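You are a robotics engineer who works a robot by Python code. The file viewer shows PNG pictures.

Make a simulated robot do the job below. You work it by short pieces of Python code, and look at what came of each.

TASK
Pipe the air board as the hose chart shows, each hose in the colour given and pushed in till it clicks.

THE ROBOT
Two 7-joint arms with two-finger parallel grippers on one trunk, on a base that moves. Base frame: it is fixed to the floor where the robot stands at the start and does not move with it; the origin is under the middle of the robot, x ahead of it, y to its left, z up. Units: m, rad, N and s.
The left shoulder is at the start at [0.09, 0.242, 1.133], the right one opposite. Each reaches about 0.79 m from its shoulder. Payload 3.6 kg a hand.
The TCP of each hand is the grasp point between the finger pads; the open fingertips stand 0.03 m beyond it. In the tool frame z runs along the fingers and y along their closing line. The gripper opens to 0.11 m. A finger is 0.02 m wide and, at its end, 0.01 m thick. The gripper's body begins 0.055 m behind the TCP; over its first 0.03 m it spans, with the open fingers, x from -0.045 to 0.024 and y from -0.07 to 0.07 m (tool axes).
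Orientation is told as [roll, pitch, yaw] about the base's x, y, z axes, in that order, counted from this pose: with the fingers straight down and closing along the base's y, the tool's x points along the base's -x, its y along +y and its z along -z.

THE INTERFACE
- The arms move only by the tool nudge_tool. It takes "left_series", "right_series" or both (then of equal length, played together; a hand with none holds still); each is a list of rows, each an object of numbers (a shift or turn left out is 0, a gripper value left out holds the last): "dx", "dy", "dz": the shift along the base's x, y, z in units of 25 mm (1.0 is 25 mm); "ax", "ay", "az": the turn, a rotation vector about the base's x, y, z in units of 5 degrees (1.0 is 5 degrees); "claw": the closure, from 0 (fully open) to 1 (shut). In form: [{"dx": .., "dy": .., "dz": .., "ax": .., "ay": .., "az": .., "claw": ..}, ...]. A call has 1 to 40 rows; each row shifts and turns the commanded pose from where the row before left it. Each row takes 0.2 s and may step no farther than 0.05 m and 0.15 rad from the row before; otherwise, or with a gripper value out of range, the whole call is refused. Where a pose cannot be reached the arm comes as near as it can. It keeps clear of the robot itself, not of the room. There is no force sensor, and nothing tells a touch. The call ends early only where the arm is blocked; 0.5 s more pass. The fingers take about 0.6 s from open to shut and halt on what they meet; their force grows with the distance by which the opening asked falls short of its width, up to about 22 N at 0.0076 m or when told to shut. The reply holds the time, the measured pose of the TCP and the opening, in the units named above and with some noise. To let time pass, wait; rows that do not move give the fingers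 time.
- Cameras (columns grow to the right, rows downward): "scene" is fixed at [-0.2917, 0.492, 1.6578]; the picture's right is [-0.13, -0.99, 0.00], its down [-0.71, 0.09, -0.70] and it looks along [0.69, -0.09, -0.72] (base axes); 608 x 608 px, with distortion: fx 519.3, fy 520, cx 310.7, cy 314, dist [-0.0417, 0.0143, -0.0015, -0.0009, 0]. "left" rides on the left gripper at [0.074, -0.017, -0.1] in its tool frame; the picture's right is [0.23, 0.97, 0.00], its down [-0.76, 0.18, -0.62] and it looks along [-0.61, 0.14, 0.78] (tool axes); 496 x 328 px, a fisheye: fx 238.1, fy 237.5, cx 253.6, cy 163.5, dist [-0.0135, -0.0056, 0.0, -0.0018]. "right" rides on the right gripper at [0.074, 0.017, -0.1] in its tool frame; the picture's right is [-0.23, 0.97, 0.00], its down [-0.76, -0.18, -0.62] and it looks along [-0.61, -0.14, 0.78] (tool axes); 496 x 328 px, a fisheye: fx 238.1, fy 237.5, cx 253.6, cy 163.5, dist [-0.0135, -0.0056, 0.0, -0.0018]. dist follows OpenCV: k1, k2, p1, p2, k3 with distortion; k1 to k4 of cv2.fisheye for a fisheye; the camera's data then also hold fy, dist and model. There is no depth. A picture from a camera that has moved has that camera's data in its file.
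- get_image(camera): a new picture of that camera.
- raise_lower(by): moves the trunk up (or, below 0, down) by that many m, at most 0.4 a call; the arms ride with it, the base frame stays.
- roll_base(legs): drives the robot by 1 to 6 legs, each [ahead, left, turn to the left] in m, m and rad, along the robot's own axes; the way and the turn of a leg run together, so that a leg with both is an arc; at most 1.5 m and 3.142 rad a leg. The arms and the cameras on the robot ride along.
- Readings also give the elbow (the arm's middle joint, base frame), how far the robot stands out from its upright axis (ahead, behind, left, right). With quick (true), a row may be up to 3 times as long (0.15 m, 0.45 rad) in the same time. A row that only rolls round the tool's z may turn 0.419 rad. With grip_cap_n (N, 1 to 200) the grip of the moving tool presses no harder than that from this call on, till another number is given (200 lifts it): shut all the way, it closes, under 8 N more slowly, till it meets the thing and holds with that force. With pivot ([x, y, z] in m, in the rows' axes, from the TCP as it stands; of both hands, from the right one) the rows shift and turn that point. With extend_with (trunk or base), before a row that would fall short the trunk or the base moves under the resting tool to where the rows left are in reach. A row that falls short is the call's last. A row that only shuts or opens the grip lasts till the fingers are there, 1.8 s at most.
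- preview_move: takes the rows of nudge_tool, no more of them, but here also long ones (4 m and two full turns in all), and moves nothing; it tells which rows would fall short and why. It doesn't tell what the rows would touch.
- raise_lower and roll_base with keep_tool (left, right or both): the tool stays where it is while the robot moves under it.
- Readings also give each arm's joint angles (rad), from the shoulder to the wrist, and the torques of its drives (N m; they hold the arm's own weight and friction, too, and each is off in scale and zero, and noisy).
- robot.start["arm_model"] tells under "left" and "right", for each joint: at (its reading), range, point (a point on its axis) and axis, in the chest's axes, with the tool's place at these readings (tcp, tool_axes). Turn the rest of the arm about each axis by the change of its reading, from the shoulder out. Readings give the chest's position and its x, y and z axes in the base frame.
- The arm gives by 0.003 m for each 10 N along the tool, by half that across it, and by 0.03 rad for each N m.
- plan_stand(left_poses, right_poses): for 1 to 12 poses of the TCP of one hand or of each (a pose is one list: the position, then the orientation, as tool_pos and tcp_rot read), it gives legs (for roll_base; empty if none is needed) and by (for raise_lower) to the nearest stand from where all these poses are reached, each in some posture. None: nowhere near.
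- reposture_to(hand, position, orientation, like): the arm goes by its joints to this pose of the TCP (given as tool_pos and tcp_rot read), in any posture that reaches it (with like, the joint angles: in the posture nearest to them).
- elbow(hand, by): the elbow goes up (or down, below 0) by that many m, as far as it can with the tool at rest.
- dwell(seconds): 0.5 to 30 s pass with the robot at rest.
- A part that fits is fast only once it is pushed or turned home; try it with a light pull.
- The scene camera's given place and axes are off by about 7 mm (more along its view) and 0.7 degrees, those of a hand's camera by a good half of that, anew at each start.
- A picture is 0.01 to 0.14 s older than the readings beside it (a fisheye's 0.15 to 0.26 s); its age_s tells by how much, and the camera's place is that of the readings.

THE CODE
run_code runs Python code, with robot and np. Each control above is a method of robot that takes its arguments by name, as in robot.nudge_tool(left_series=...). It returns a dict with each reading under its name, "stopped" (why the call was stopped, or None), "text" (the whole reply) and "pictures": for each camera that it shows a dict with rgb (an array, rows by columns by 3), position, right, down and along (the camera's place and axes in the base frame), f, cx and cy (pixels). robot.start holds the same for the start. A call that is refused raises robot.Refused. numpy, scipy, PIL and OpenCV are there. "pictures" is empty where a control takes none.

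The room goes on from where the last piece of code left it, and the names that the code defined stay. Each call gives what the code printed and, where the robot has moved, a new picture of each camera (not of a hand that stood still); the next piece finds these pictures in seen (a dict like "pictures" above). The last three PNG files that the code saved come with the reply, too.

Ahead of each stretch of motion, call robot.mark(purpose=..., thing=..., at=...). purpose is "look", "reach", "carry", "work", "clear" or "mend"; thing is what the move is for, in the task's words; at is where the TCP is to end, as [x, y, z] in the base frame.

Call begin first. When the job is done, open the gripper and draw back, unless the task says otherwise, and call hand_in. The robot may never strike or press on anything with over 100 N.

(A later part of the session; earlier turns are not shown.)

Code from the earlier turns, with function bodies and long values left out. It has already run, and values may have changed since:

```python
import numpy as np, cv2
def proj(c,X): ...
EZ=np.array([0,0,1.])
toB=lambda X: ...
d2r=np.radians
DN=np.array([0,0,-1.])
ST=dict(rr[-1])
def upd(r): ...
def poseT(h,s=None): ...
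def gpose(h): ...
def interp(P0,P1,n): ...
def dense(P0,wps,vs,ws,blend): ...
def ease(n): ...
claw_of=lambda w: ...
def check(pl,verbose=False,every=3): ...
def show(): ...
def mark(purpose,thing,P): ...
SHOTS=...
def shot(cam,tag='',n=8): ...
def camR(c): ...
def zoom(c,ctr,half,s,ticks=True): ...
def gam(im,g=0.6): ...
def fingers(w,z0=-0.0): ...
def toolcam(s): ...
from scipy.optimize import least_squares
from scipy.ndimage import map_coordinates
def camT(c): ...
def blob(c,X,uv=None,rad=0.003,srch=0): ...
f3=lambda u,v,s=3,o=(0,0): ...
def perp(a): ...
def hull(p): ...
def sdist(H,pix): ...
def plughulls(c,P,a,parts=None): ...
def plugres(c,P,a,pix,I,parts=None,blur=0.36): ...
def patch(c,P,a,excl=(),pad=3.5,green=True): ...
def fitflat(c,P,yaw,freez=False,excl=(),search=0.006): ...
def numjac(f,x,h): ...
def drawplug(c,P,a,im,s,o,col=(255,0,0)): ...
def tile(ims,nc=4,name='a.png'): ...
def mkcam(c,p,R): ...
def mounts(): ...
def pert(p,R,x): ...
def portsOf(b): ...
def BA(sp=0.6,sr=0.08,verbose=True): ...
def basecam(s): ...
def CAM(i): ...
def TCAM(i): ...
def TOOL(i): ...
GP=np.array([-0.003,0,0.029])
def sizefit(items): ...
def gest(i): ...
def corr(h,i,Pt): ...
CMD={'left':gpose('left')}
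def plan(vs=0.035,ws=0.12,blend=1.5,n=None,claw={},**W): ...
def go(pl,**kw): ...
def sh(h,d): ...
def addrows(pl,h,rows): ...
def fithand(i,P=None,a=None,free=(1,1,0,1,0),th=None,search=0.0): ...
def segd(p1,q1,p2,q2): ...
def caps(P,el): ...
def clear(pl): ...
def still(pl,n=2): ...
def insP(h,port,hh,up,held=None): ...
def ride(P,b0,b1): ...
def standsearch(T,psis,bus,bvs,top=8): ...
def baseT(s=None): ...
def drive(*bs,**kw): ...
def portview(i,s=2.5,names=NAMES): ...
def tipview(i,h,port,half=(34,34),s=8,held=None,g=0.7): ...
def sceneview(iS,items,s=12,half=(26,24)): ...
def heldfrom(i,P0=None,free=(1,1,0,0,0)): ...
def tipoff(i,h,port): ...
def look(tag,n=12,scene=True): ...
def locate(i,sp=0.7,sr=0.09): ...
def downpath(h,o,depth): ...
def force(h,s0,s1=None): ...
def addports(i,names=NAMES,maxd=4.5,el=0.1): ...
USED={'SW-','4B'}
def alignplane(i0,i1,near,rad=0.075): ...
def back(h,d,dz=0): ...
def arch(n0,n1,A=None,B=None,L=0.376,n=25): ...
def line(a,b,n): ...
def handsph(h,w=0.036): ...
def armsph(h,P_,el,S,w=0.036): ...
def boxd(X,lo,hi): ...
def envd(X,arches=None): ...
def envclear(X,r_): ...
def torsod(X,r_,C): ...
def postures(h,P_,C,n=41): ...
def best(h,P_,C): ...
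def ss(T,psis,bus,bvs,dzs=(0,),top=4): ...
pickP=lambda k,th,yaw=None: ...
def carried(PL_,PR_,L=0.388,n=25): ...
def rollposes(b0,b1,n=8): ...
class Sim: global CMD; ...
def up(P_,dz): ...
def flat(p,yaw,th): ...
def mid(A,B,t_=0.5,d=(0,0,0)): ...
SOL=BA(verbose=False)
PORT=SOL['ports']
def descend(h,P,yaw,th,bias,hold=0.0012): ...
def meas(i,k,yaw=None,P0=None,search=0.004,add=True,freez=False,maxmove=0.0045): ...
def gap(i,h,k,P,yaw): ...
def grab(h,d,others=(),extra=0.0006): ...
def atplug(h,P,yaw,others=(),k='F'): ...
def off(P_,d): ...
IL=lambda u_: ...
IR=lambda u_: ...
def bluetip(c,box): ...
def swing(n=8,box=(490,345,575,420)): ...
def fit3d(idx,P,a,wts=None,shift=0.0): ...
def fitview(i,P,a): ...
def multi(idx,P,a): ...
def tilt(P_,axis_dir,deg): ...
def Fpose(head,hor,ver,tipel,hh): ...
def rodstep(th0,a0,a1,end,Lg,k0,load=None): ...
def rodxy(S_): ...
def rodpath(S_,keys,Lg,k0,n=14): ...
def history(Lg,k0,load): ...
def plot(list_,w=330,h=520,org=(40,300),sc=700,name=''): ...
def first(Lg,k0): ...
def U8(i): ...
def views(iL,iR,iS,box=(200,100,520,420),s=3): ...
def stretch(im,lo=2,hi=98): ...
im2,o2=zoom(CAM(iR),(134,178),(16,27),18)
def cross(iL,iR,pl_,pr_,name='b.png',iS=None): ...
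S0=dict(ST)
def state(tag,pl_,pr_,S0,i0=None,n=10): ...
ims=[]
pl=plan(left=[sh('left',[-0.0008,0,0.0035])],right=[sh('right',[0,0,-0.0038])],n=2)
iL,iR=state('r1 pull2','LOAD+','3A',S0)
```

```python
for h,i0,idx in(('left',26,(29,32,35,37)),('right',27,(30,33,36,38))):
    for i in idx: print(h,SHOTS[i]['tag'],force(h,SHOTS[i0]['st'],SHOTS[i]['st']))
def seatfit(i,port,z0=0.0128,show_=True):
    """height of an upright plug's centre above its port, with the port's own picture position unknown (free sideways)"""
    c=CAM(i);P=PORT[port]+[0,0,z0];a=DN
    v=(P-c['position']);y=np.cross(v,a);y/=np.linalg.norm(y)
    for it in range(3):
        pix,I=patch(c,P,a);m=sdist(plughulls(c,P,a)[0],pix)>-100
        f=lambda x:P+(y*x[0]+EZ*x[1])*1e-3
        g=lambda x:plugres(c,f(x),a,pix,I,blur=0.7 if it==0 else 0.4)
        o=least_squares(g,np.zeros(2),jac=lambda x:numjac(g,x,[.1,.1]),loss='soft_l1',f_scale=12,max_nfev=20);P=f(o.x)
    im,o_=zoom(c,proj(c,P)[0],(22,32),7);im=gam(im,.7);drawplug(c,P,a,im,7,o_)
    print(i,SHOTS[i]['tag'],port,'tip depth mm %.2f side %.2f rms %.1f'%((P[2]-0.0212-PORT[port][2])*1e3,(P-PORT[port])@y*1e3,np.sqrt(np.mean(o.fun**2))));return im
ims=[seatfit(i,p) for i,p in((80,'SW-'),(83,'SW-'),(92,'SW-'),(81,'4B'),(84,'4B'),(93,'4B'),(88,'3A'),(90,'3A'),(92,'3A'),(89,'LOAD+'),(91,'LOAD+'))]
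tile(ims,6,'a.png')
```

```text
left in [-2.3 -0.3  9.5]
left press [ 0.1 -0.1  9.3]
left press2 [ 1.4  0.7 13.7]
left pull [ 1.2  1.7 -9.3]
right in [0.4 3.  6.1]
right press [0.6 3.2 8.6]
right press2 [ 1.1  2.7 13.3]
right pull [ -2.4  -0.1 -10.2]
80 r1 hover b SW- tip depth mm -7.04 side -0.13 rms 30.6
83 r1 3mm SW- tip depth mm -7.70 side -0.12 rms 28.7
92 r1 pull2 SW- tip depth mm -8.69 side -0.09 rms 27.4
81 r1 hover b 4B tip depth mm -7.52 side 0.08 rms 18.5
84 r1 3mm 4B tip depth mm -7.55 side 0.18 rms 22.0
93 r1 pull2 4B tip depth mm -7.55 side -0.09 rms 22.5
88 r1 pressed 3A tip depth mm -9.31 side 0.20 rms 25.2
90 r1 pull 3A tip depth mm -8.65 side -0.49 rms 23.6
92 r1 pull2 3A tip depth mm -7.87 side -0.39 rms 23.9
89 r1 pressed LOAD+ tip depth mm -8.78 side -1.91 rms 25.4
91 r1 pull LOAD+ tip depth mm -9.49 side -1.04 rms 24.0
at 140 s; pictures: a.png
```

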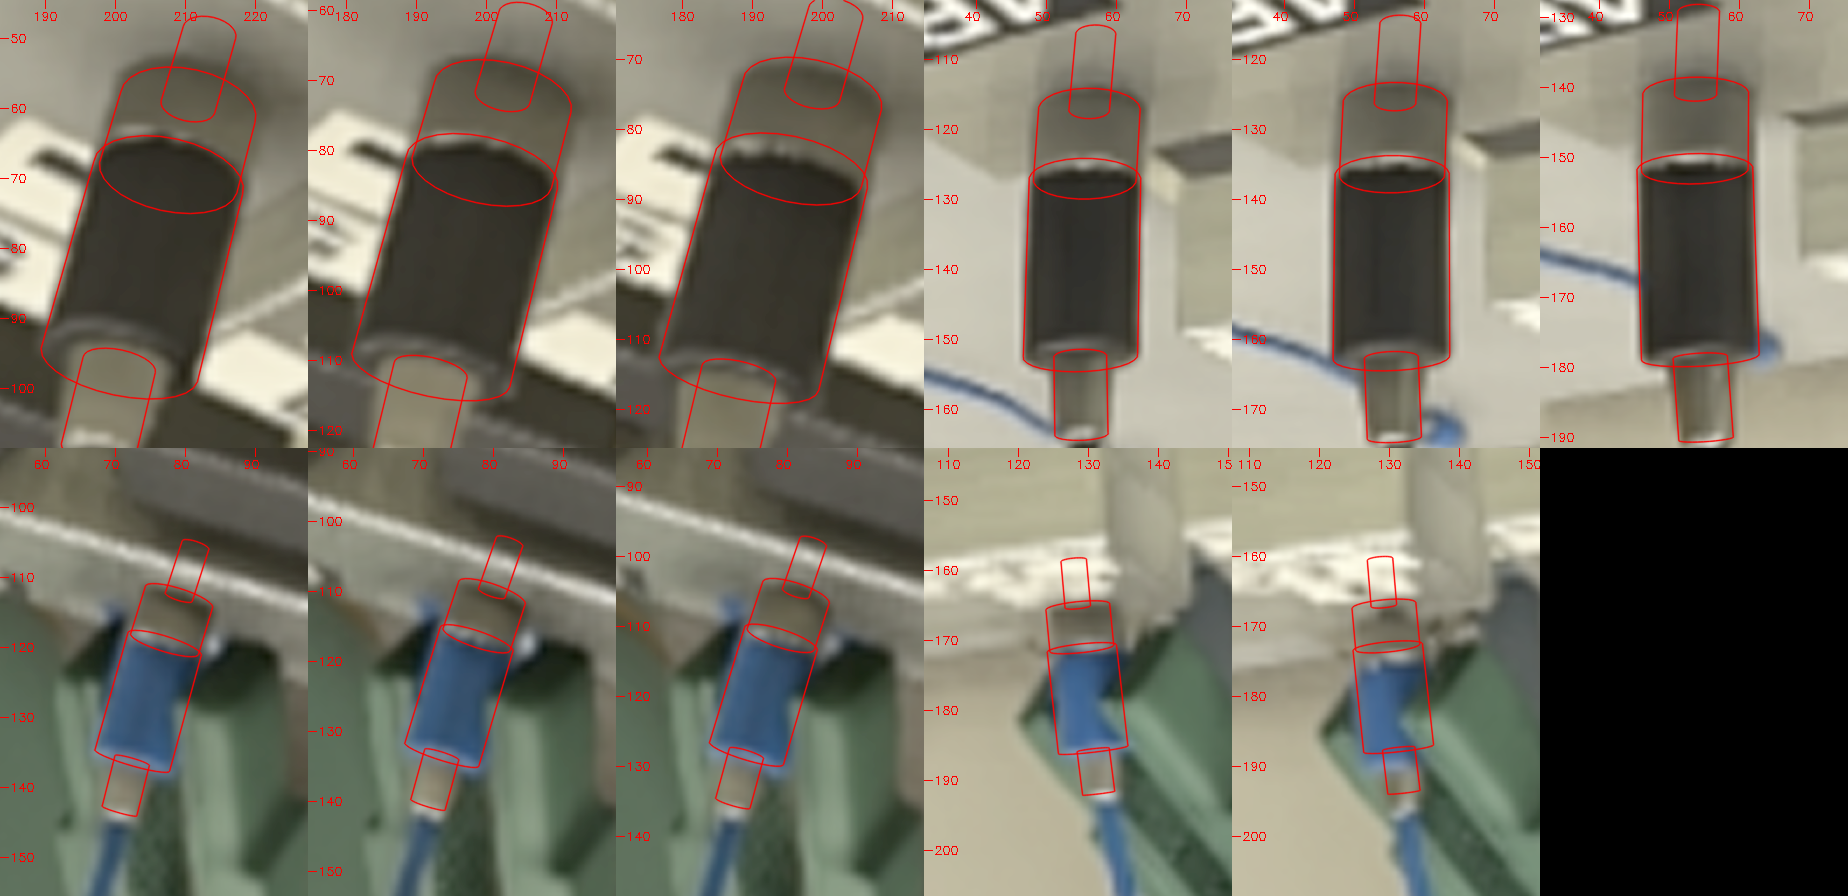

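```python
ims=[]
for port,idx in(('SW-',(32,35,37,39)),('4B',(33,36,38,40))):
    for i in idx:
        c=CAM(i);im,o=zoom(c,proj(c,PORT[port]+[0,0,0.004])[0],(18,18),12);ims.append(gam(im,0.7))
for port,idx in(('3A',(89,91,93)),('LOAD+',(88,))):
    for i in idx:
        c=CAM(i);im,o=zoom(c,proj(c,PORT[port]+[0,0,0.004])[0],(18,18),12);ims.append(gam(im,0.7))
tile(ims,4,'a.png')
```

```text
at 140 s; pictures: a.png
```

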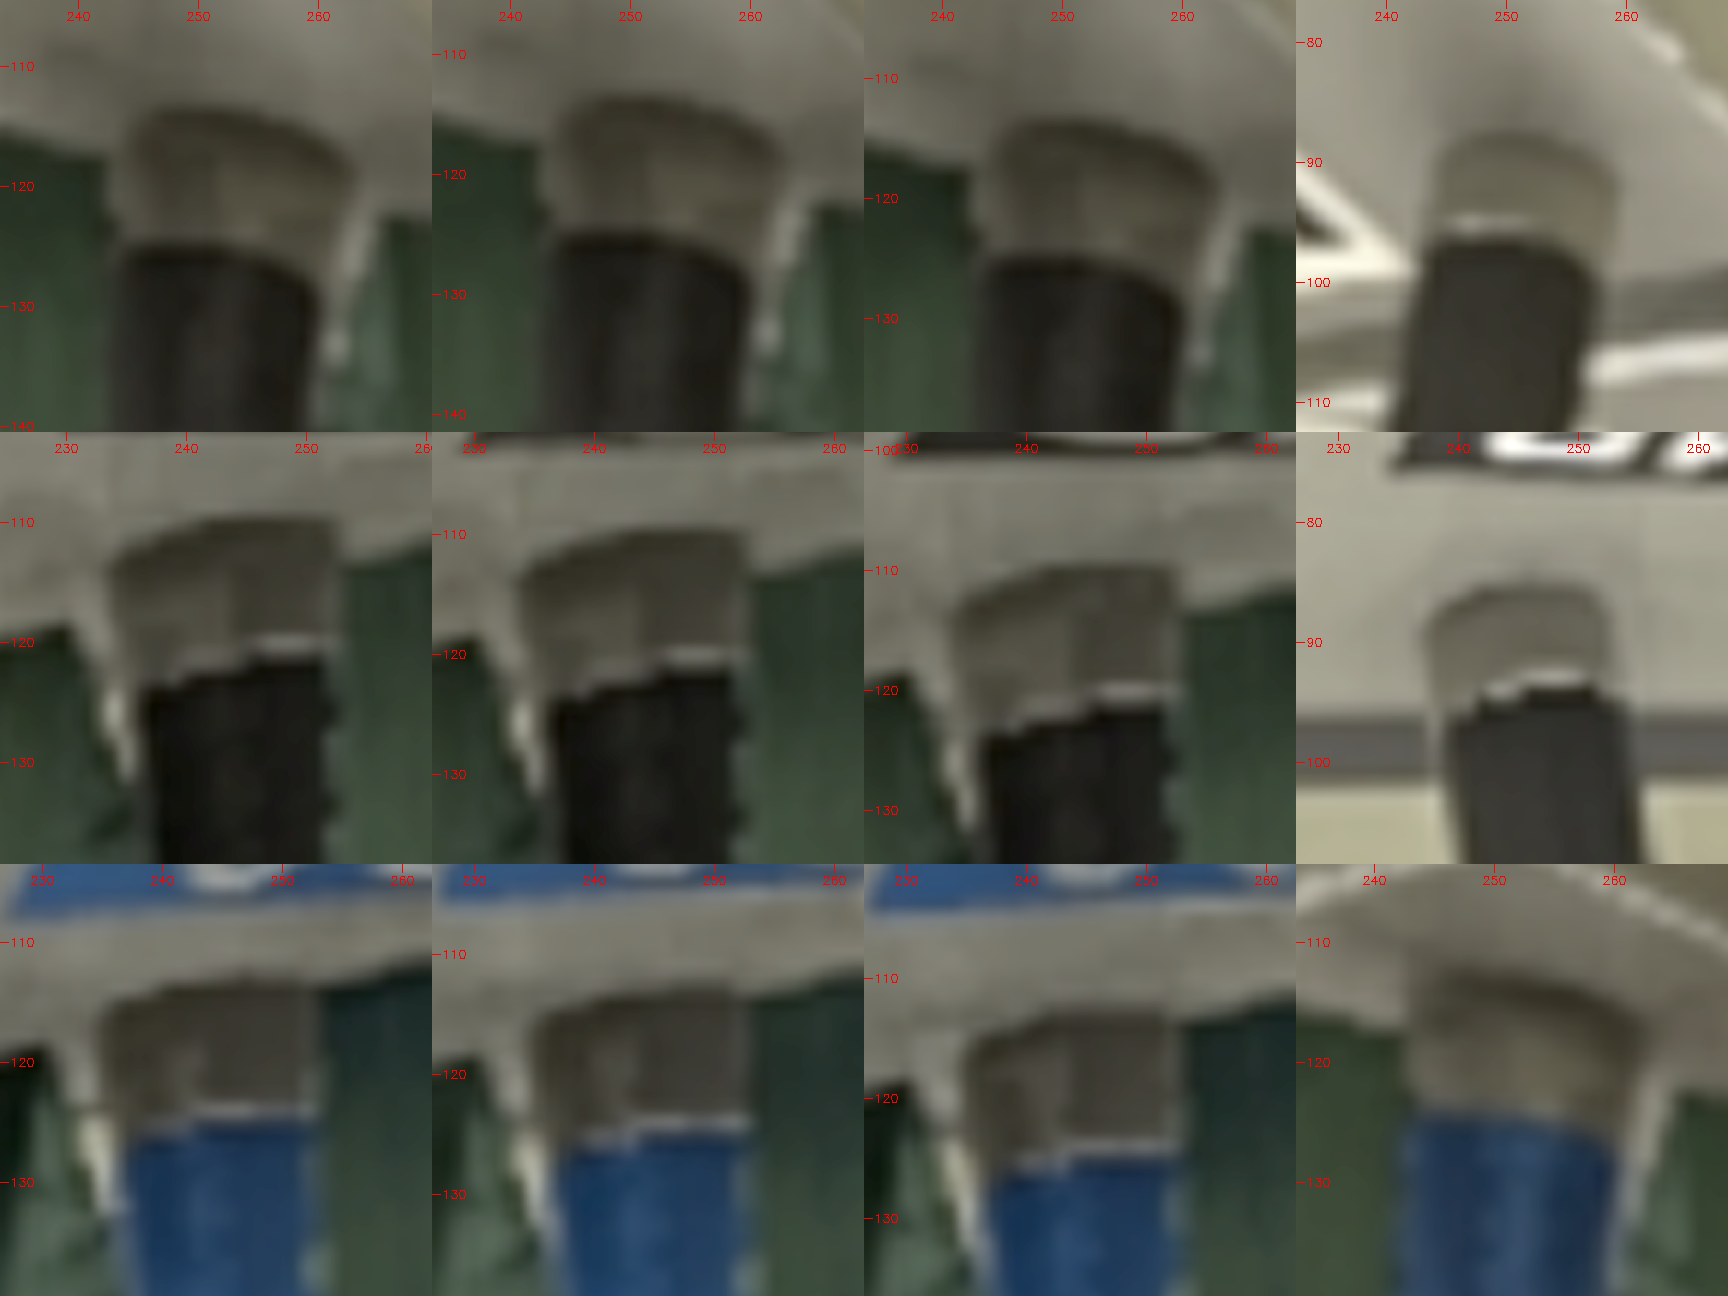

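```python
def edgeh(i,port,plot=False):
    c=CAM(i);v=(c['position']-PORT[port])*[1,1,0];v/=np.linalg.norm(v);y=np.cross(EZ,v);zs=np.arange(-0.004,0.034,0.0001);g=c['rgb'].astype(float);prof=0
    for az in(-20,-10,0,10,20):
        n=v*np.cos(d2r(az))+y*np.sin(d2r(az));q=proj(c,PORT[port]+n*0.0064+np.outer(zs,EZ));prof=prof+map_coordinates(g[...,0],[q[:,1],q[:,0]],order=3)/5
    d=np.gradient(cv2.GaussianBlur(prof[:,None],(0,0),3)[:,0]);m=(zs>0.005)&(zs<0.012);k=np.argmin(np.where(m,d,1e9))
    el=np.degrees(np.arctan2((c['position']-PORT[port])[2]-0.008,np.linalg.norm((c['position']-PORT[port])[:2])))
    return round(zs[k]*1e3,2),round(el)
keepU=set(USED)
for port,ref,idx in(('SW-',26,(29,32,35,37,39)),('4B',27,(30,33,36,38,40)),('3A',84,(87,89,91,93)),('LOAD+',83,(86,88,90))):
    for i in idx:
        e0=edgeh(i,port);keep=SOL['nz'].get(i);alignplane(ref,i,port);print(port,i,SHOTS[i]['tag'],e0,edgeh(i,port))
for port,idx in(('SW-',(77,80,83,86,88,90,92)),('4B',(75,78,81,84,87,89,91,93))):
    print(port,[(i,edgeh(i,port)) for i in idx])
```

```text
aligned 29 [ 1.25 -0.18 -0.41 -0.13 -0.02  0.14] n 26790 corr 0.96
SW- 29 in (np.float64(12.0), 24) (np.float64(12.0), 24)
  aligned 32 [ 1.11  0.76 -0.13 -0.02 -0.24 -0.09] n 24461 corr 0.95
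SW- 32 press (np.float64(7.8), 22) (np.float64(7.8), 22)
  aligned 35 [ 0.39  0.65 -0.56  0.04 -0.15 -0.05] n 24616 corr 0.94
SW- 35 press2 (np.float64(7.2), 22) (np.float64(7.7), 22)
  aligned 37 [ 0.6  -0.64 -0.03  0.02 -0.16 -0.13] n 25028 corr 0.96
SW- 37 pull (np.float64(8.7), 23) (np.float64(8.0), 23)
  aligned 39 [-0.68 -0.05  1.   -0.05  0.01  0.1 ] n 28908 corr 0.89
SW- 39 released (np.float64(8.7), 29) (np.float64(8.9), 29)
  aligned 30 [ 0.7  -0.2   0.27  0.02 -0.    0.07] n 22759 corr 0.96
4B 30 in (np.float64(12.0), 18) (np.float64(12.0), 18)
  aligned 33 [-0.65  1.39  1.35 -0.01  0.    0.18] n 19324 corr 0.97
4B 33 press (np.float64(6.5), 16) (np.float64(8.0), 16)
  aligned 36 [-0.64  0.55  1.46  0.11  0.34  0.17] n 19800 corr 0.96
4B 36 press2 (np.float64(7.1), 16) (np.float64(7.7), 16)
  aligned 38 [ 0.42 -0.66  0.74 -0.02  0.    0.1 ] n 20844 corr 0.97
4B 38 pull (np.float64(9.1), 18) (np.float64(8.7), 18)
  aligned 40 [-1.04 -0.91  1.11 -0.16  0.24  0.06] n 24570 corr 0.89
4B 40 released (np.float64(9.4), 24) (np.float64(9.3), 24)
  aligned 87 [ 0.17  0.31  0.45 -0.02 -0.07 -0.  ] n 36632 corr 0.96
3A 87 r1 in (np.float64(6.5), 17) (np.float64(6.5), 17)
  aligned 89 [ 0.42  0.75  0.41  0.08 -0.11  0.01] n 32928 corr 0.94
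3A 89 r1 pressed (np.float64(7.7), 14) (np.float64(7.7), 14)
  aligned 91 [ 0.26 -0.61 -0.02 -0.14 -0.1  -0.02] n 34105 corr 0.96
3A 91 r1 pull (np.float64(8.9), 16) (np.float64(8.9), 16)
  aligned 93 [ 0.2   0.56 -0.16 -0.04 -0.24 -0.13] n 34099 corr 0.95
3A 93 r1 pull2 (np.float64(9.7), 15) (np.float64(9.7), 15)
  aligned 86 [ 1.72 -0.5  -0.96 -0.32 -0.25 -0.21] n 28606 corr 0.94
LOAD+ 86 r1 in (np.float64(10.4), 21) (np.float64(10.3), 20)
  aligned 88 [ 2.59 -1.74  0.22 -0.38 -0.46 -0.33] n 25732 corr 0.85
LOAD+ 88 r1 pressed (np.float64(8.0), 18) (np.float64(8.0), 17)
  aligned 90 [ 2.42 -2.41 -0.77 -0.58 -0.45 -0.42] n 26704 corr 0.88
LOAD+ 90 r1 pull (np.float64(10.4), 20) (np.float64(10.1), 19)
SW- [(77, (np.float64(8.8), 30)), (80, (np.float64(8.8), 30)), (83, (np.float64(8.8), 26)), (86, (np.float64(8.4), 23)), (88, (np.float64(8.5), 20)), (90, (np.float64(8.4), 22)), (92, (np.float64(8.9), 25))]
4B [(75, (np.float64(8.6), 23)), (78, (np.float64(9.4), 19)), (81, (np.float64(9.3), 19)), (84, (np.float64(9.1), 17)), (87, (np.float64(9.3), 15)), (89, (np.float64(9.3), 12)), (91, (np.float64(9.3), 14)), (93, (np.float64(9.3), 14))]
at 140 s; pictures: none, as the robot has not moved
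```

```python
robot.mark(purpose='mend',thing='blue hose plug at LOAD +',at=[float(x) for x in toB(CMD['left'][0]-CMD['left'][1]@GP-[0,0,0.0095])])
pl=plan(left=[sh('left',[0,0,0.007])],n=2);go(pl)
pl=plan(left=[sh('left',[0,0,-0.0075])],n=3);go(still(pl,1))
LOG=[];SF=dict(ST);zc0=CMD['left'][0][2]
def probe(h,port,tag,Sref,ref=None,n=8):
    shot(h,tag,n);i=len(SHOTS)-1;addports(i);locate(i);o=tipoff(i,h,port);F=force(h,Sref)
    print('>>',tag,'t',ST['t'],'cmd %.1f'%((CMD[h][0][2]-zc0)*1e3),'read %.1f'%((gpose(h)[0][2]-zc0)*1e3),'tip',np.round(o*1e3,2),'edge',edgeh(i,port)[0],'F',F);LOG.append((i,h,CMD[h][0][2],o,F));return i
i=probe('left','LOAD+','start',SF)
import io,contextlib
def quiet(f,*a,**k):
    b=io.StringIO()
    with contextlib.redirect_stdout(b): r=f(*a,**k)
    for l in b.getvalue().splitlines():
        if l.startswith('>>'): print(l)
    return r
o=LOG[-1][3]
if np.hypot(o[0],o[1])<1.0e-3:
  for k in range(8):
    quiet(go,still(plan(left=[sh('left',[0,0,-0.002])],n=1),1));i=quiet(probe,'left','LOAD+','step%d'%k,SF)
    if LOG[-1][4][2]>16: break
tile(tipview(i,'left','LOAD+',half=(30,38),s=7),2,'a.png')
```

```text
left err mm [-6.4  0.7  3.4] deg [ 0.71 -0.    0.48] w 0.0125 tq [18.59, 1.16, 4.04, 4.08, 0.82, 0.27, 0.02]
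left err mm [-4.9 -2.1  5. ] deg [0.69 0.03 0.38] w 0.0125 tq [18.05, 2.24, 4.02, 4.58, 0.7, 0.36, 0.05]
shot 94 left start
shot 94 ports ['2B', '3B', 'UNL-', 'SW+', 'LOAD-'] median off [-0.14 -0.23]
  located 94 [ 1.01  0.11 -0.58 -0.09 -0.11 -0.05] rms px 0.07
>> start t 141.2 cmd 0.0 read 5.0 tip [ 1.09 -0.31  2.22] edge 5.6 F [0. 0. 0.]
left LOAD+ tip-port mm [ 1.09 -0.31  2.22] axis lean deg [-0.1  0.8]
at 141 s; pictures: scene, a.png
```

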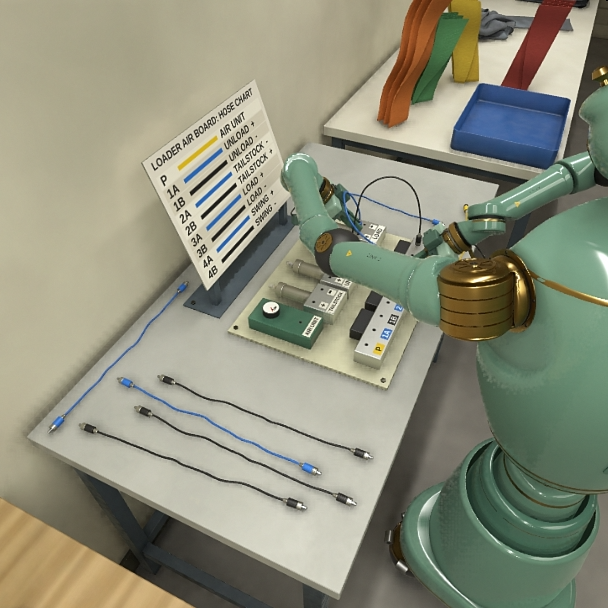

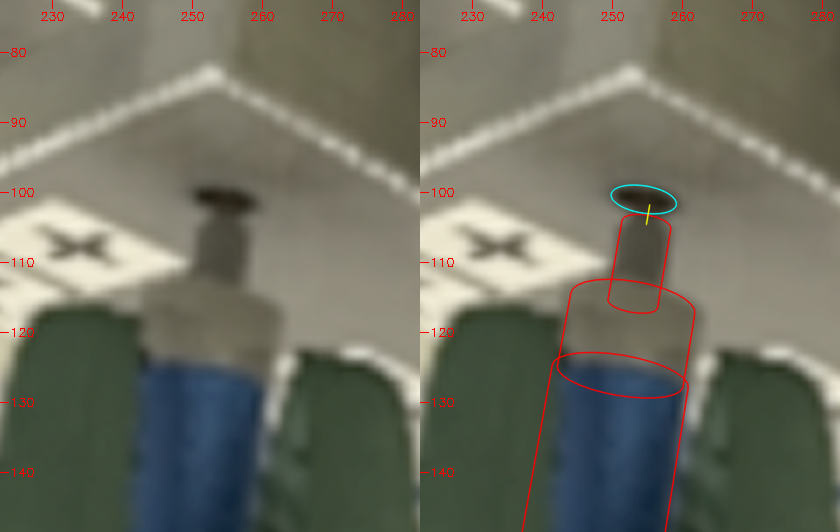

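```python
for k in range(10):
    quiet(go,still(plan(left=[sh('left',[-0.0007 if k==0 else 0,0,-0.0045 if k==0 else -0.002])],n=1),1));i=quiet(probe,'left','LOAD+','step%d'%k,SF)
    if LOG[-1][4][2]>14: break
tile(tipview(i,'left','LOAD+',half=(30,38),s=7),2,'a.png')
```

```text
>> step0 t 141.8 cmd -4.5 read 2.3 tip [ 0.37 -0.74 -0.4 ] edge 11.8 F [-0.9 -1.1  4. ]
>> step1 t 142.2 cmd -6.5 read 0.4 tip [ 0.46 -0.6  -2.49] edge 9.8 F [-1.1 -0.3  7.2]
>> step2 t 142.7 cmd -8.5 read 0.1 tip [ 0.51 -0.56 -3.6 ] edge 12.0 F [-2.5 -0.9  7.3]
>> step3 t 143.2 cmd -10.5 read 0.1 tip [ 0.45 -0.82 -4.23] edge 12.0 F [-2.9 -0.8 10.2]
>> step4 t 143.8 cmd -12.5 read -2.8 tip [ 0.54 -0.67 -6.31] edge 10.7 F [-4.9 -2.6  9.3]
>> step5 t 144.3 cmd -14.5 read -6.3 tip [ 0.43 -0.72 -8.25] edge 8.7 F [-3.9 -1.8 11.2]
>> step6 t 145.1 cmd -16.5 read -6.3 tip [ 0.48 -0.6  -9.08] edge 7.8 F [-2.6 -1.1 13.3]
>> step7 t 145.5 cmd -18.5 read -6.3 tip [ 0.43 -0.52 -9.  ] edge 7.8 F [-2.6  1.5 18.2]
left LOAD+ tip-port mm [ 0.43 -0.52 -9.  ] axis lean deg [0.5 0.1]
at 146 s; pictures: scene, left, a.png
```

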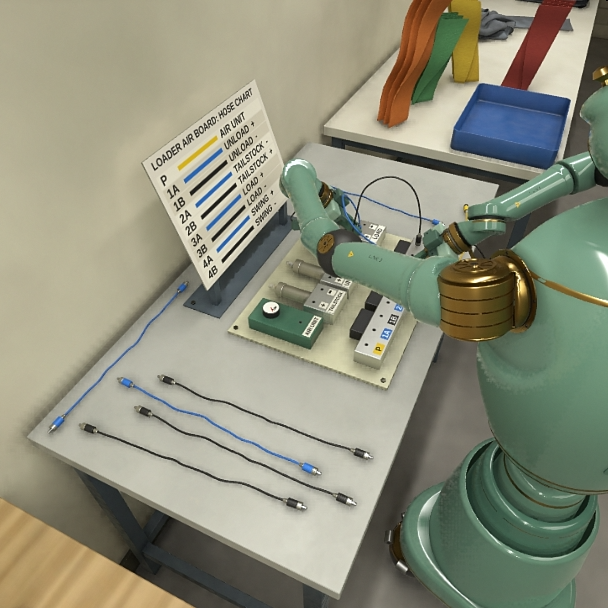

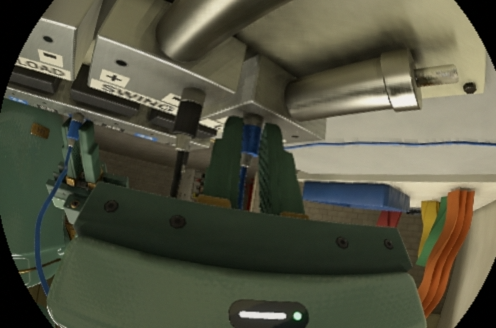

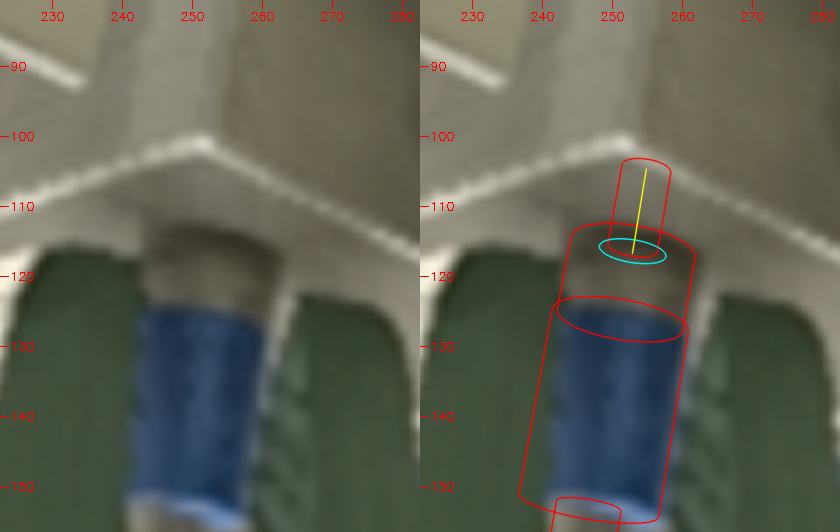

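```python
for k in range(2):
    quiet(go,still(plan(left=[sh('left',[0,0,-0.0022])],n=1),1));i=quiet(probe,'left','LOAD+','firm%d'%k,SF)
tile(tipview(i,'left','LOAD+',half=(30,38),s=7),2,'a.png')
```

```text
>> firm0 t 146.0 cmd -20.7 read -6.3 tip [ 0.48 -0.71 -9.14] edge 7.7 F [-2.4 -0.4 21.3]
>> firm1 t 146.5 cmd -22.9 read -6.3 tip [ 0.48 -0.79 -9.2 ] edge 7.6 F [-2.5 -0.8 25.1]
left LOAD+ tip-port mm [ 0.48 -0.79 -9.2 ] axis lean deg [ 0.9 -0.2]
at 147 s; pictures: scene, a.png
```

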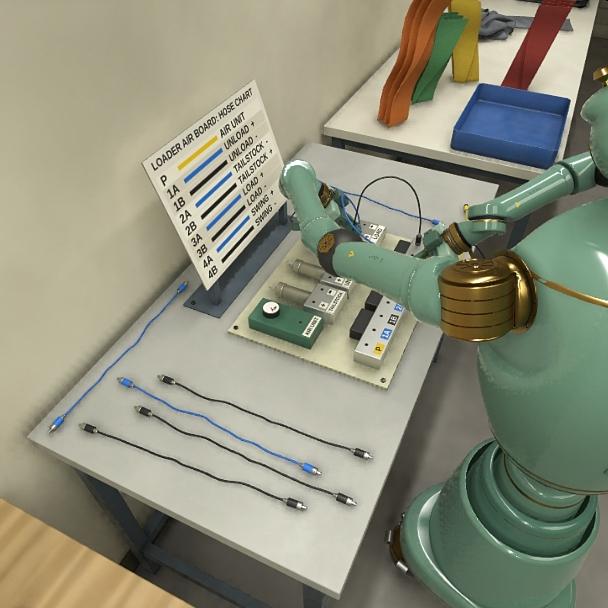

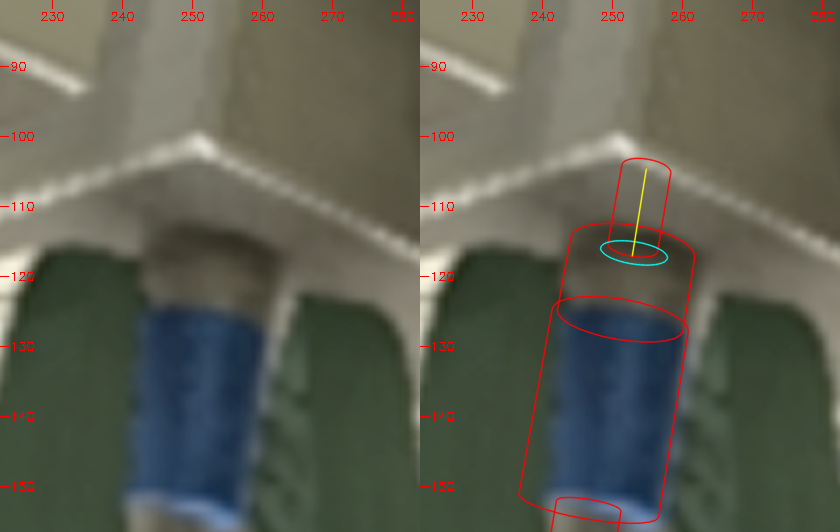

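```python
for k,dz in enumerate((0.0125,0.002,0.0015,0.0015,0.0015)):
    quiet(go,still(plan(left=[sh('left',[0,0,dz])],n=3 if k==0 else 1),3));i=quiet(probe,'left','LOAD+','pull%d'%k,SF)
    if edgeh(i,'LOAD+')[0]>8.6: break
tile(tipview(i,'left','LOAD+',half=(30,38),s=7),2,'a.png')
```

```text
>> pull0 t 147.8 cmd -10.4 read -4.4 tip [ 0.44 -0.3  -9.06] edge 7.9 F [-1.8 -1.5  3.4]
>> pull1 t 148.7 cmd -8.4 read -4.3 tip [ 0.41 -0.4  -9.01] edge 7.9 F [ 0.4 -0.2 -4. ]
>> pull2 t 149.6 cmd -6.9 read -3.9 tip [ 0.38 -0.2  -8.6 ] edge 8.4 F [ -1.8  -1.4 -10. ]
>> pull3 t 150.5 cmd -5.4 read -4.0 tip [ 0.41 -0.55 -7.73] edge 9.4 F [-2.8 -1.6 -9.3]
left LOAD+ tip-port mm [ 0.41 -0.55 -7.73] axis lean deg [-0.6  0.7]
at 151 s; pictures: scene, a.png
```

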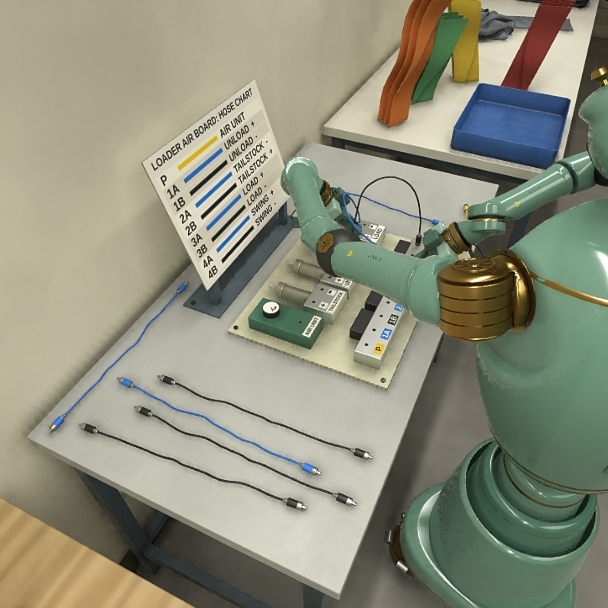

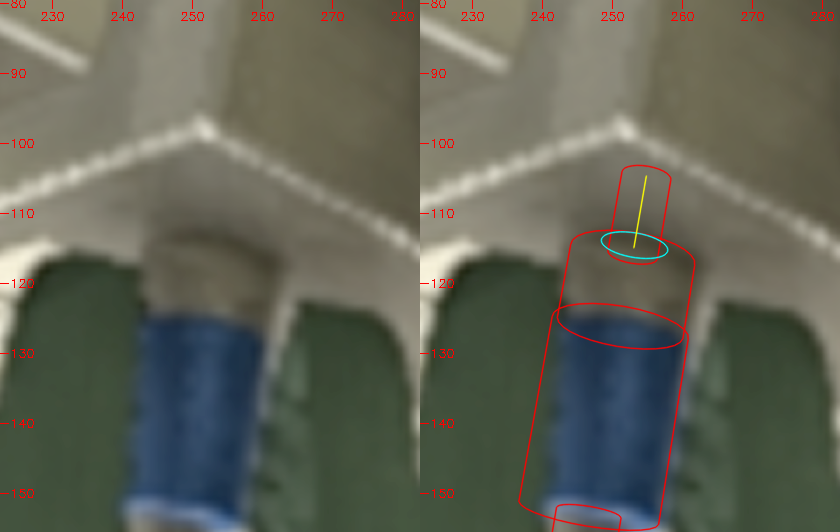

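```python
for k in range(6):
    quiet(go,still(plan(left=[sh('left',[0,0,0.0013])],n=1),2));i=quiet(probe,'left','LOAD+','pull%d'%(k+4),SF)
    if LOG[-1][4][2]<-17 or LOG[-1][3][2]>0: break
tile(tipview(i,'left','LOAD+',half=(30,38),s=7),2,'a.png')
```

```text
>> pull4 t 151.2 cmd -4.1 read -1.9 tip [ 0.42 -0.6  -6.14] edge 11.0 F [-0.5 -0.3 -9.7]
>> pull5 t 151.9 cmd -2.8 read 0.7 tip [ 0.39 -0.7  -2.87] edge 9.4 F [ 0.4  0.4 -3. ]
>> pull6 t 152.6 cmd -1.5 read 1.8 tip [ 0.42 -0.42 -1.12] edge 11.0 F [ 2.   0.8 -1.3]
>> pull7 t 153.3 cmd -0.2 read 3.9 tip [ 0.3  -0.66  0.39] edge 12.0 F [1.  0.5 0.1]
left LOAD+ tip-port mm [ 0.3  -0.66  0.39] axis lean deg [-0.   0.6]
at 153 s; pictures: scene, left, a.png
```

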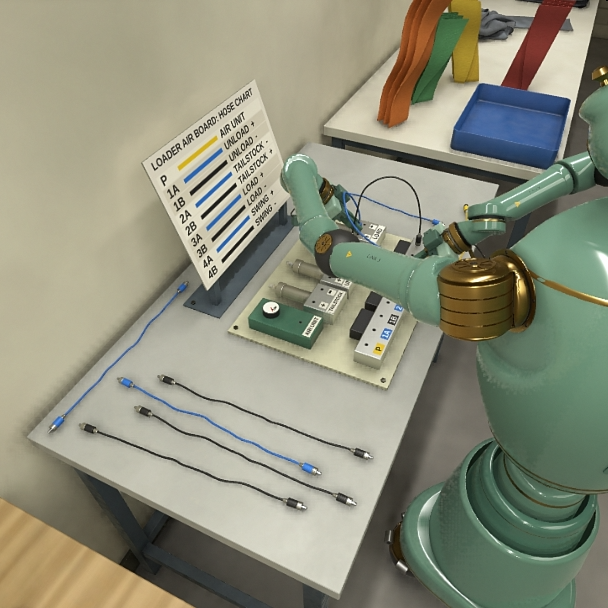

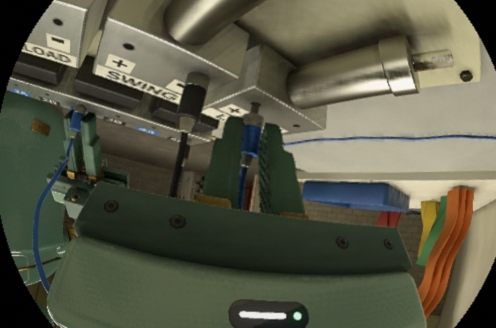

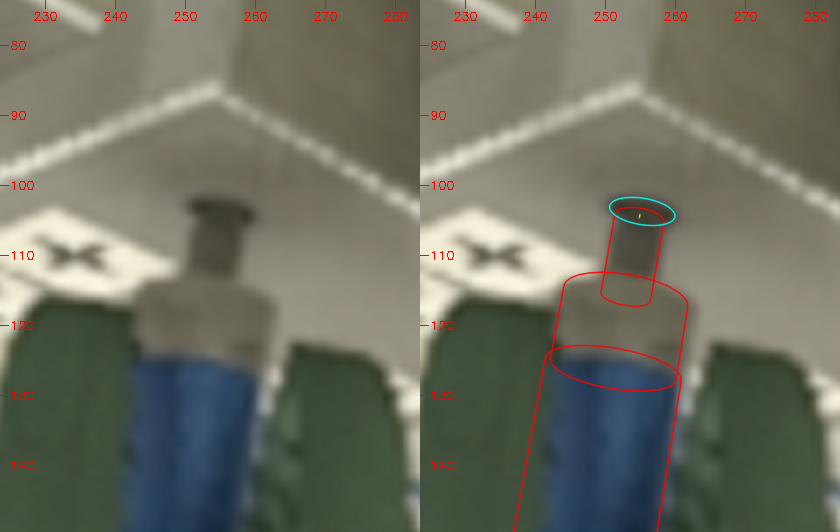

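```python
robot.mark(purpose='mend',thing='blue hose plugs at 3A and LOAD +',at=[float(x) for x in toB(CMD['left'][0]-CMD['left'][1]@GP-[0,0,0.009])])
zR=CMD['right'][0][2];zL=CMD['left'][0][2]
quiet(go,plan(left=[sh('left',[0,0,0.006])],right=[sh('right',[0,0,0.0135])],n=4))
shot('right','clear',4);i=len(SHOTS)-1;addports(i);locate(i);print('right tip',tipoff(i,'right','3A')*1e3)
quiet(go,still(plan(left=[sh('left',[0,0,-0.0135])],right=[sh('right',[0,0,-0.0115])],n=4),1))
iL=quiet(probe,'left','LOAD+','in',SF);iR=quiet(probe,'right','3A','in',S0)
if tipoff(iL,'left','LOAD+')[2]<-0.0015 and tipoff(iR,'right','3A')[2]<-0.0012:
    quiet(go,still(plan(left=[sh('left',[0,0,-0.0113])],right=[sh('right',[0,0,-0.0112])],n=4),1))
    iL=quiet(probe,'left','LOAD+','home',SF);iR=quiet(probe,'right','3A','home',S0)
tile(tipview(iL,'left','LOAD+',half=(30,38),s=7)+tipview(iR,'right','3A',half=(30,38),s=7),4,'a.png');print(CMD['right'][0][2]-zR)
```

```text
shot 113 right clear
shot 113 ports ['1A', '1B', '2A', '2B', '3A', '3B', '4A'] median off [-0.35  0.51]
  located 113 [ 0.02 -0.14 -0.82  0.01  0.02  0.02] rms px 0.05
right tip [-1.2228 -1.1708  4.4983]
>> in t 155.6 cmd -7.7 read -0.1 tip [ 0.42 -0.55 -2.24] edge 10.0 F [-0.6  1.8  6.1]
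>> in t 155.6 cmd -5.4 read -1.5 tip [-0.3  -0.33 -2.45] edge 6.6 F [0.8 3.  4.1]
>> home t 156.7 cmd -19.0 read -4.7 tip [ 0.39 -0.48 -9.13] edge 7.7 F [ 0.2  2.6 15.2]
>> home t 156.7 cmd -16.6 read -8.5 tip [-0.22  0.15 -9.01] edge 7.6 F [ 1.8  1.8 17.6]
left LOAD+ tip-port mm [ 0.39 -0.48 -9.13] axis lean deg [0.6 0.3]
right 3A tip-port mm [-0.22  0.15 -9.01] axis lean deg [-0.   1.7]
-0.009199999999999986
at 157 s; pictures: scene, left, a.png
```

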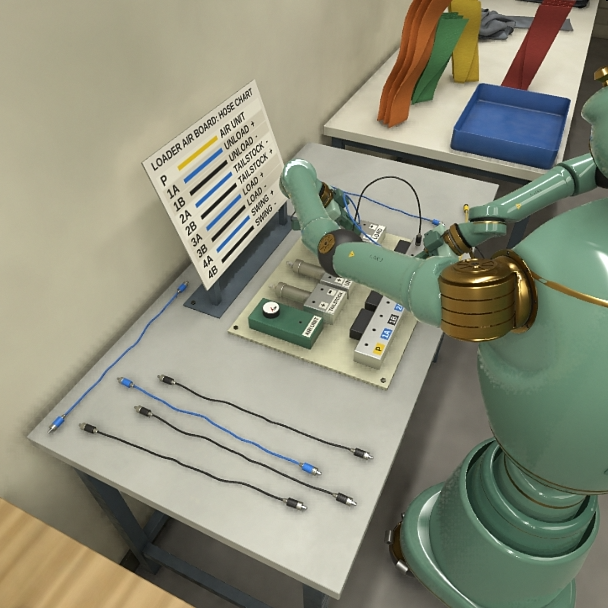

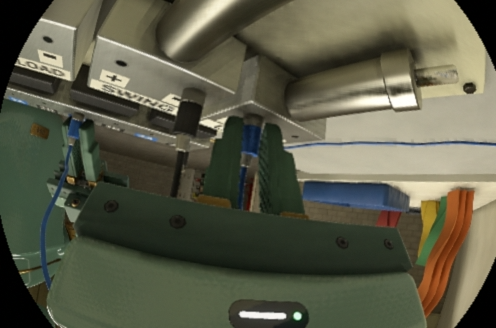

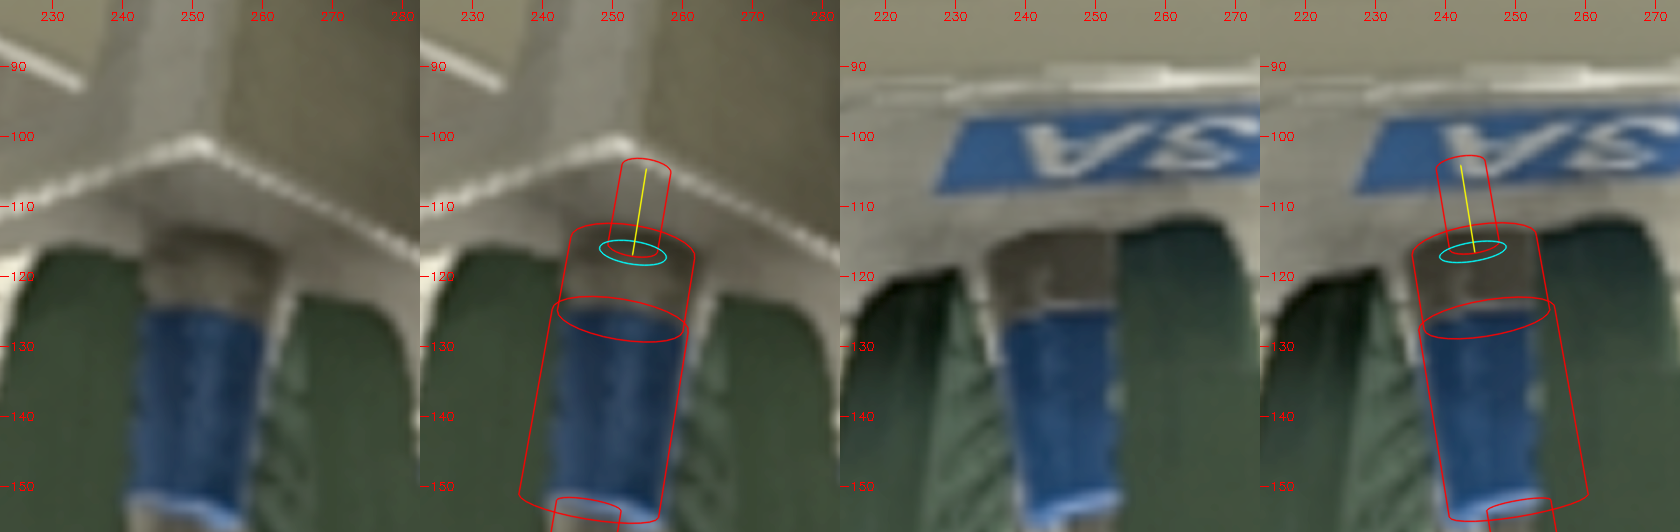

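```python
mark('work','blue hose 3A to LOAD +',sh('left',[0,0,0.002]))
quiet(go,still(plan(left=[sh('left',[0,0,0.0102])],right=[sh('right',[0,0,0.0086])],n=3),2))
iL=quiet(probe,'left','LOAD+','light',SF);iR=quiet(probe,'right','3A','light',S0)
tile(tipview(iL,'left','LOAD+',half=(30,38),s=7)+tipview(iR,'right','3A',half=(30,38),s=7),4,'a.png');show()
```

```text
>> light t 157.8 cmd -8.8 read -4.6 tip [ 0.33 -0.26 -9.04] edge 7.9 F [ 0.4  0.4 -3.2]
>> light t 157.8 cmd -8.0 read -7.6 tip [-0.24  0.14 -9.06] edge 7.8 F [0.8 0.1 1.5]
left LOAD+ tip-port mm [ 0.33 -0.26 -9.04] axis lean deg [-0.2  0.8]
right 3A tip-port mm [-0.24  0.14 -9.06] axis lean deg [0.  0.6]
left G [0.2891 0.1528 0.8598] z [ 0.365 -0.569 -0.737] x [-0.393  0.623 -0.676] w 0.0125 q [ 1.32  0.39 -0.7   0.69  2.22 -2.05 -0.91] el [-0.01  0.09  1.02]
right G [0.1752 0.0028 0.8567] z [-0.296  0.654 -0.696] x [ 0.293 -0.631 -0.718] w 0.0126 q [ 1.68  0.18 -1.87  1.83 -2.48  0.7  -2.56] el [ 0.43 -0.35  1.1 ]
base [-0.0456 -0.413  42.2963] chest [ 0.004 -0.365  1.135] t 157.8
at 158 s; pictures: scene, a.png
```

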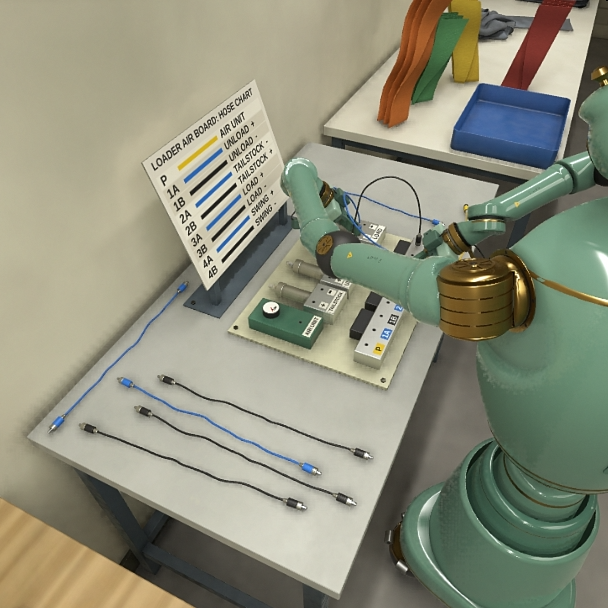

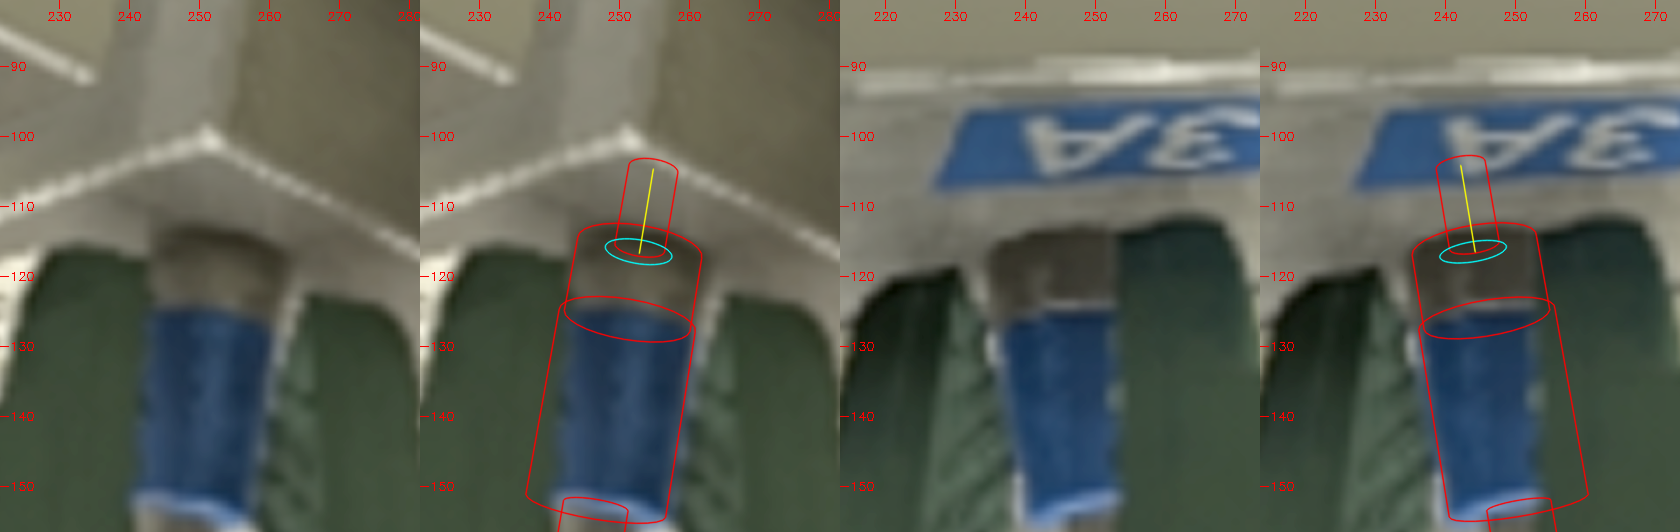

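```python
iL,iR,iS=look('r1 seated',n=12)
for i in (iL,iR): addports(i);locate(i)
im,o=zoom(CAM(iS),(380,220),(60,55),9);im2,o2=zoom(CAM(iL),(80,200),(70,110),4.5)
tile([im,im2],2,'a.png')
```

```text
shot 120 left r1 seated
shot 121 right r1 seated
shot 122 scene r1 seated
shot 120 ports ['UNL-', 'SW+'] median off [-1.45  2.83]
  located 120 [ 0.56 -1.42  0.01  0.03  0.02  0.02] rms px 0.02
shot 121 ports ['1A', '1B', '2A', '2B', '3B', '4A'] median off [ 0.72 -0.48]
  located 121 [-0.43  0.27  0.16 -0.02 -0.04  0.01] rms px 0.18
Traceback (most recent call last):
  File "code115", line 3, in <module>
    im,o=zoom(CAM(iS),(380,220),(60,55),9);im2,o2=zoom(CAM(iL),(80,200),(70,110),4.5)
                                                  ~~~~^^^^^^^^^^^^^^^^^^^^^^^^^^^^^^^
  File "code18", line 13, in zoom
    im=cv2.warpAffine(c['rgb'],M,(W*s,H*s),flags=cv2.INTER_CUBIC|cv2.WARP_INVERSE_MAP)
cv2.error: OpenCV(4.12.0) :-1: error: (-5:Bad argument) in function 'warpAffine'
> Overload resolution failed:
>  - Can't parse 'dsize'. Sequence item with index 0 has a wrong type
>  - Can't parse 'dsize'. Sequence item with index 0 has a wrong type
at 158 s; pictures: none, as the robot has not moved
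```

```python
im,o=zoom(CAM(iS),(380,220),(60,55),8);im2,o2=zoom(CAM(iL),(80,200),(70,110),4)
tile([im,im2],2,'a.png')
```

```text
at 158 s; pictures: a.png
```

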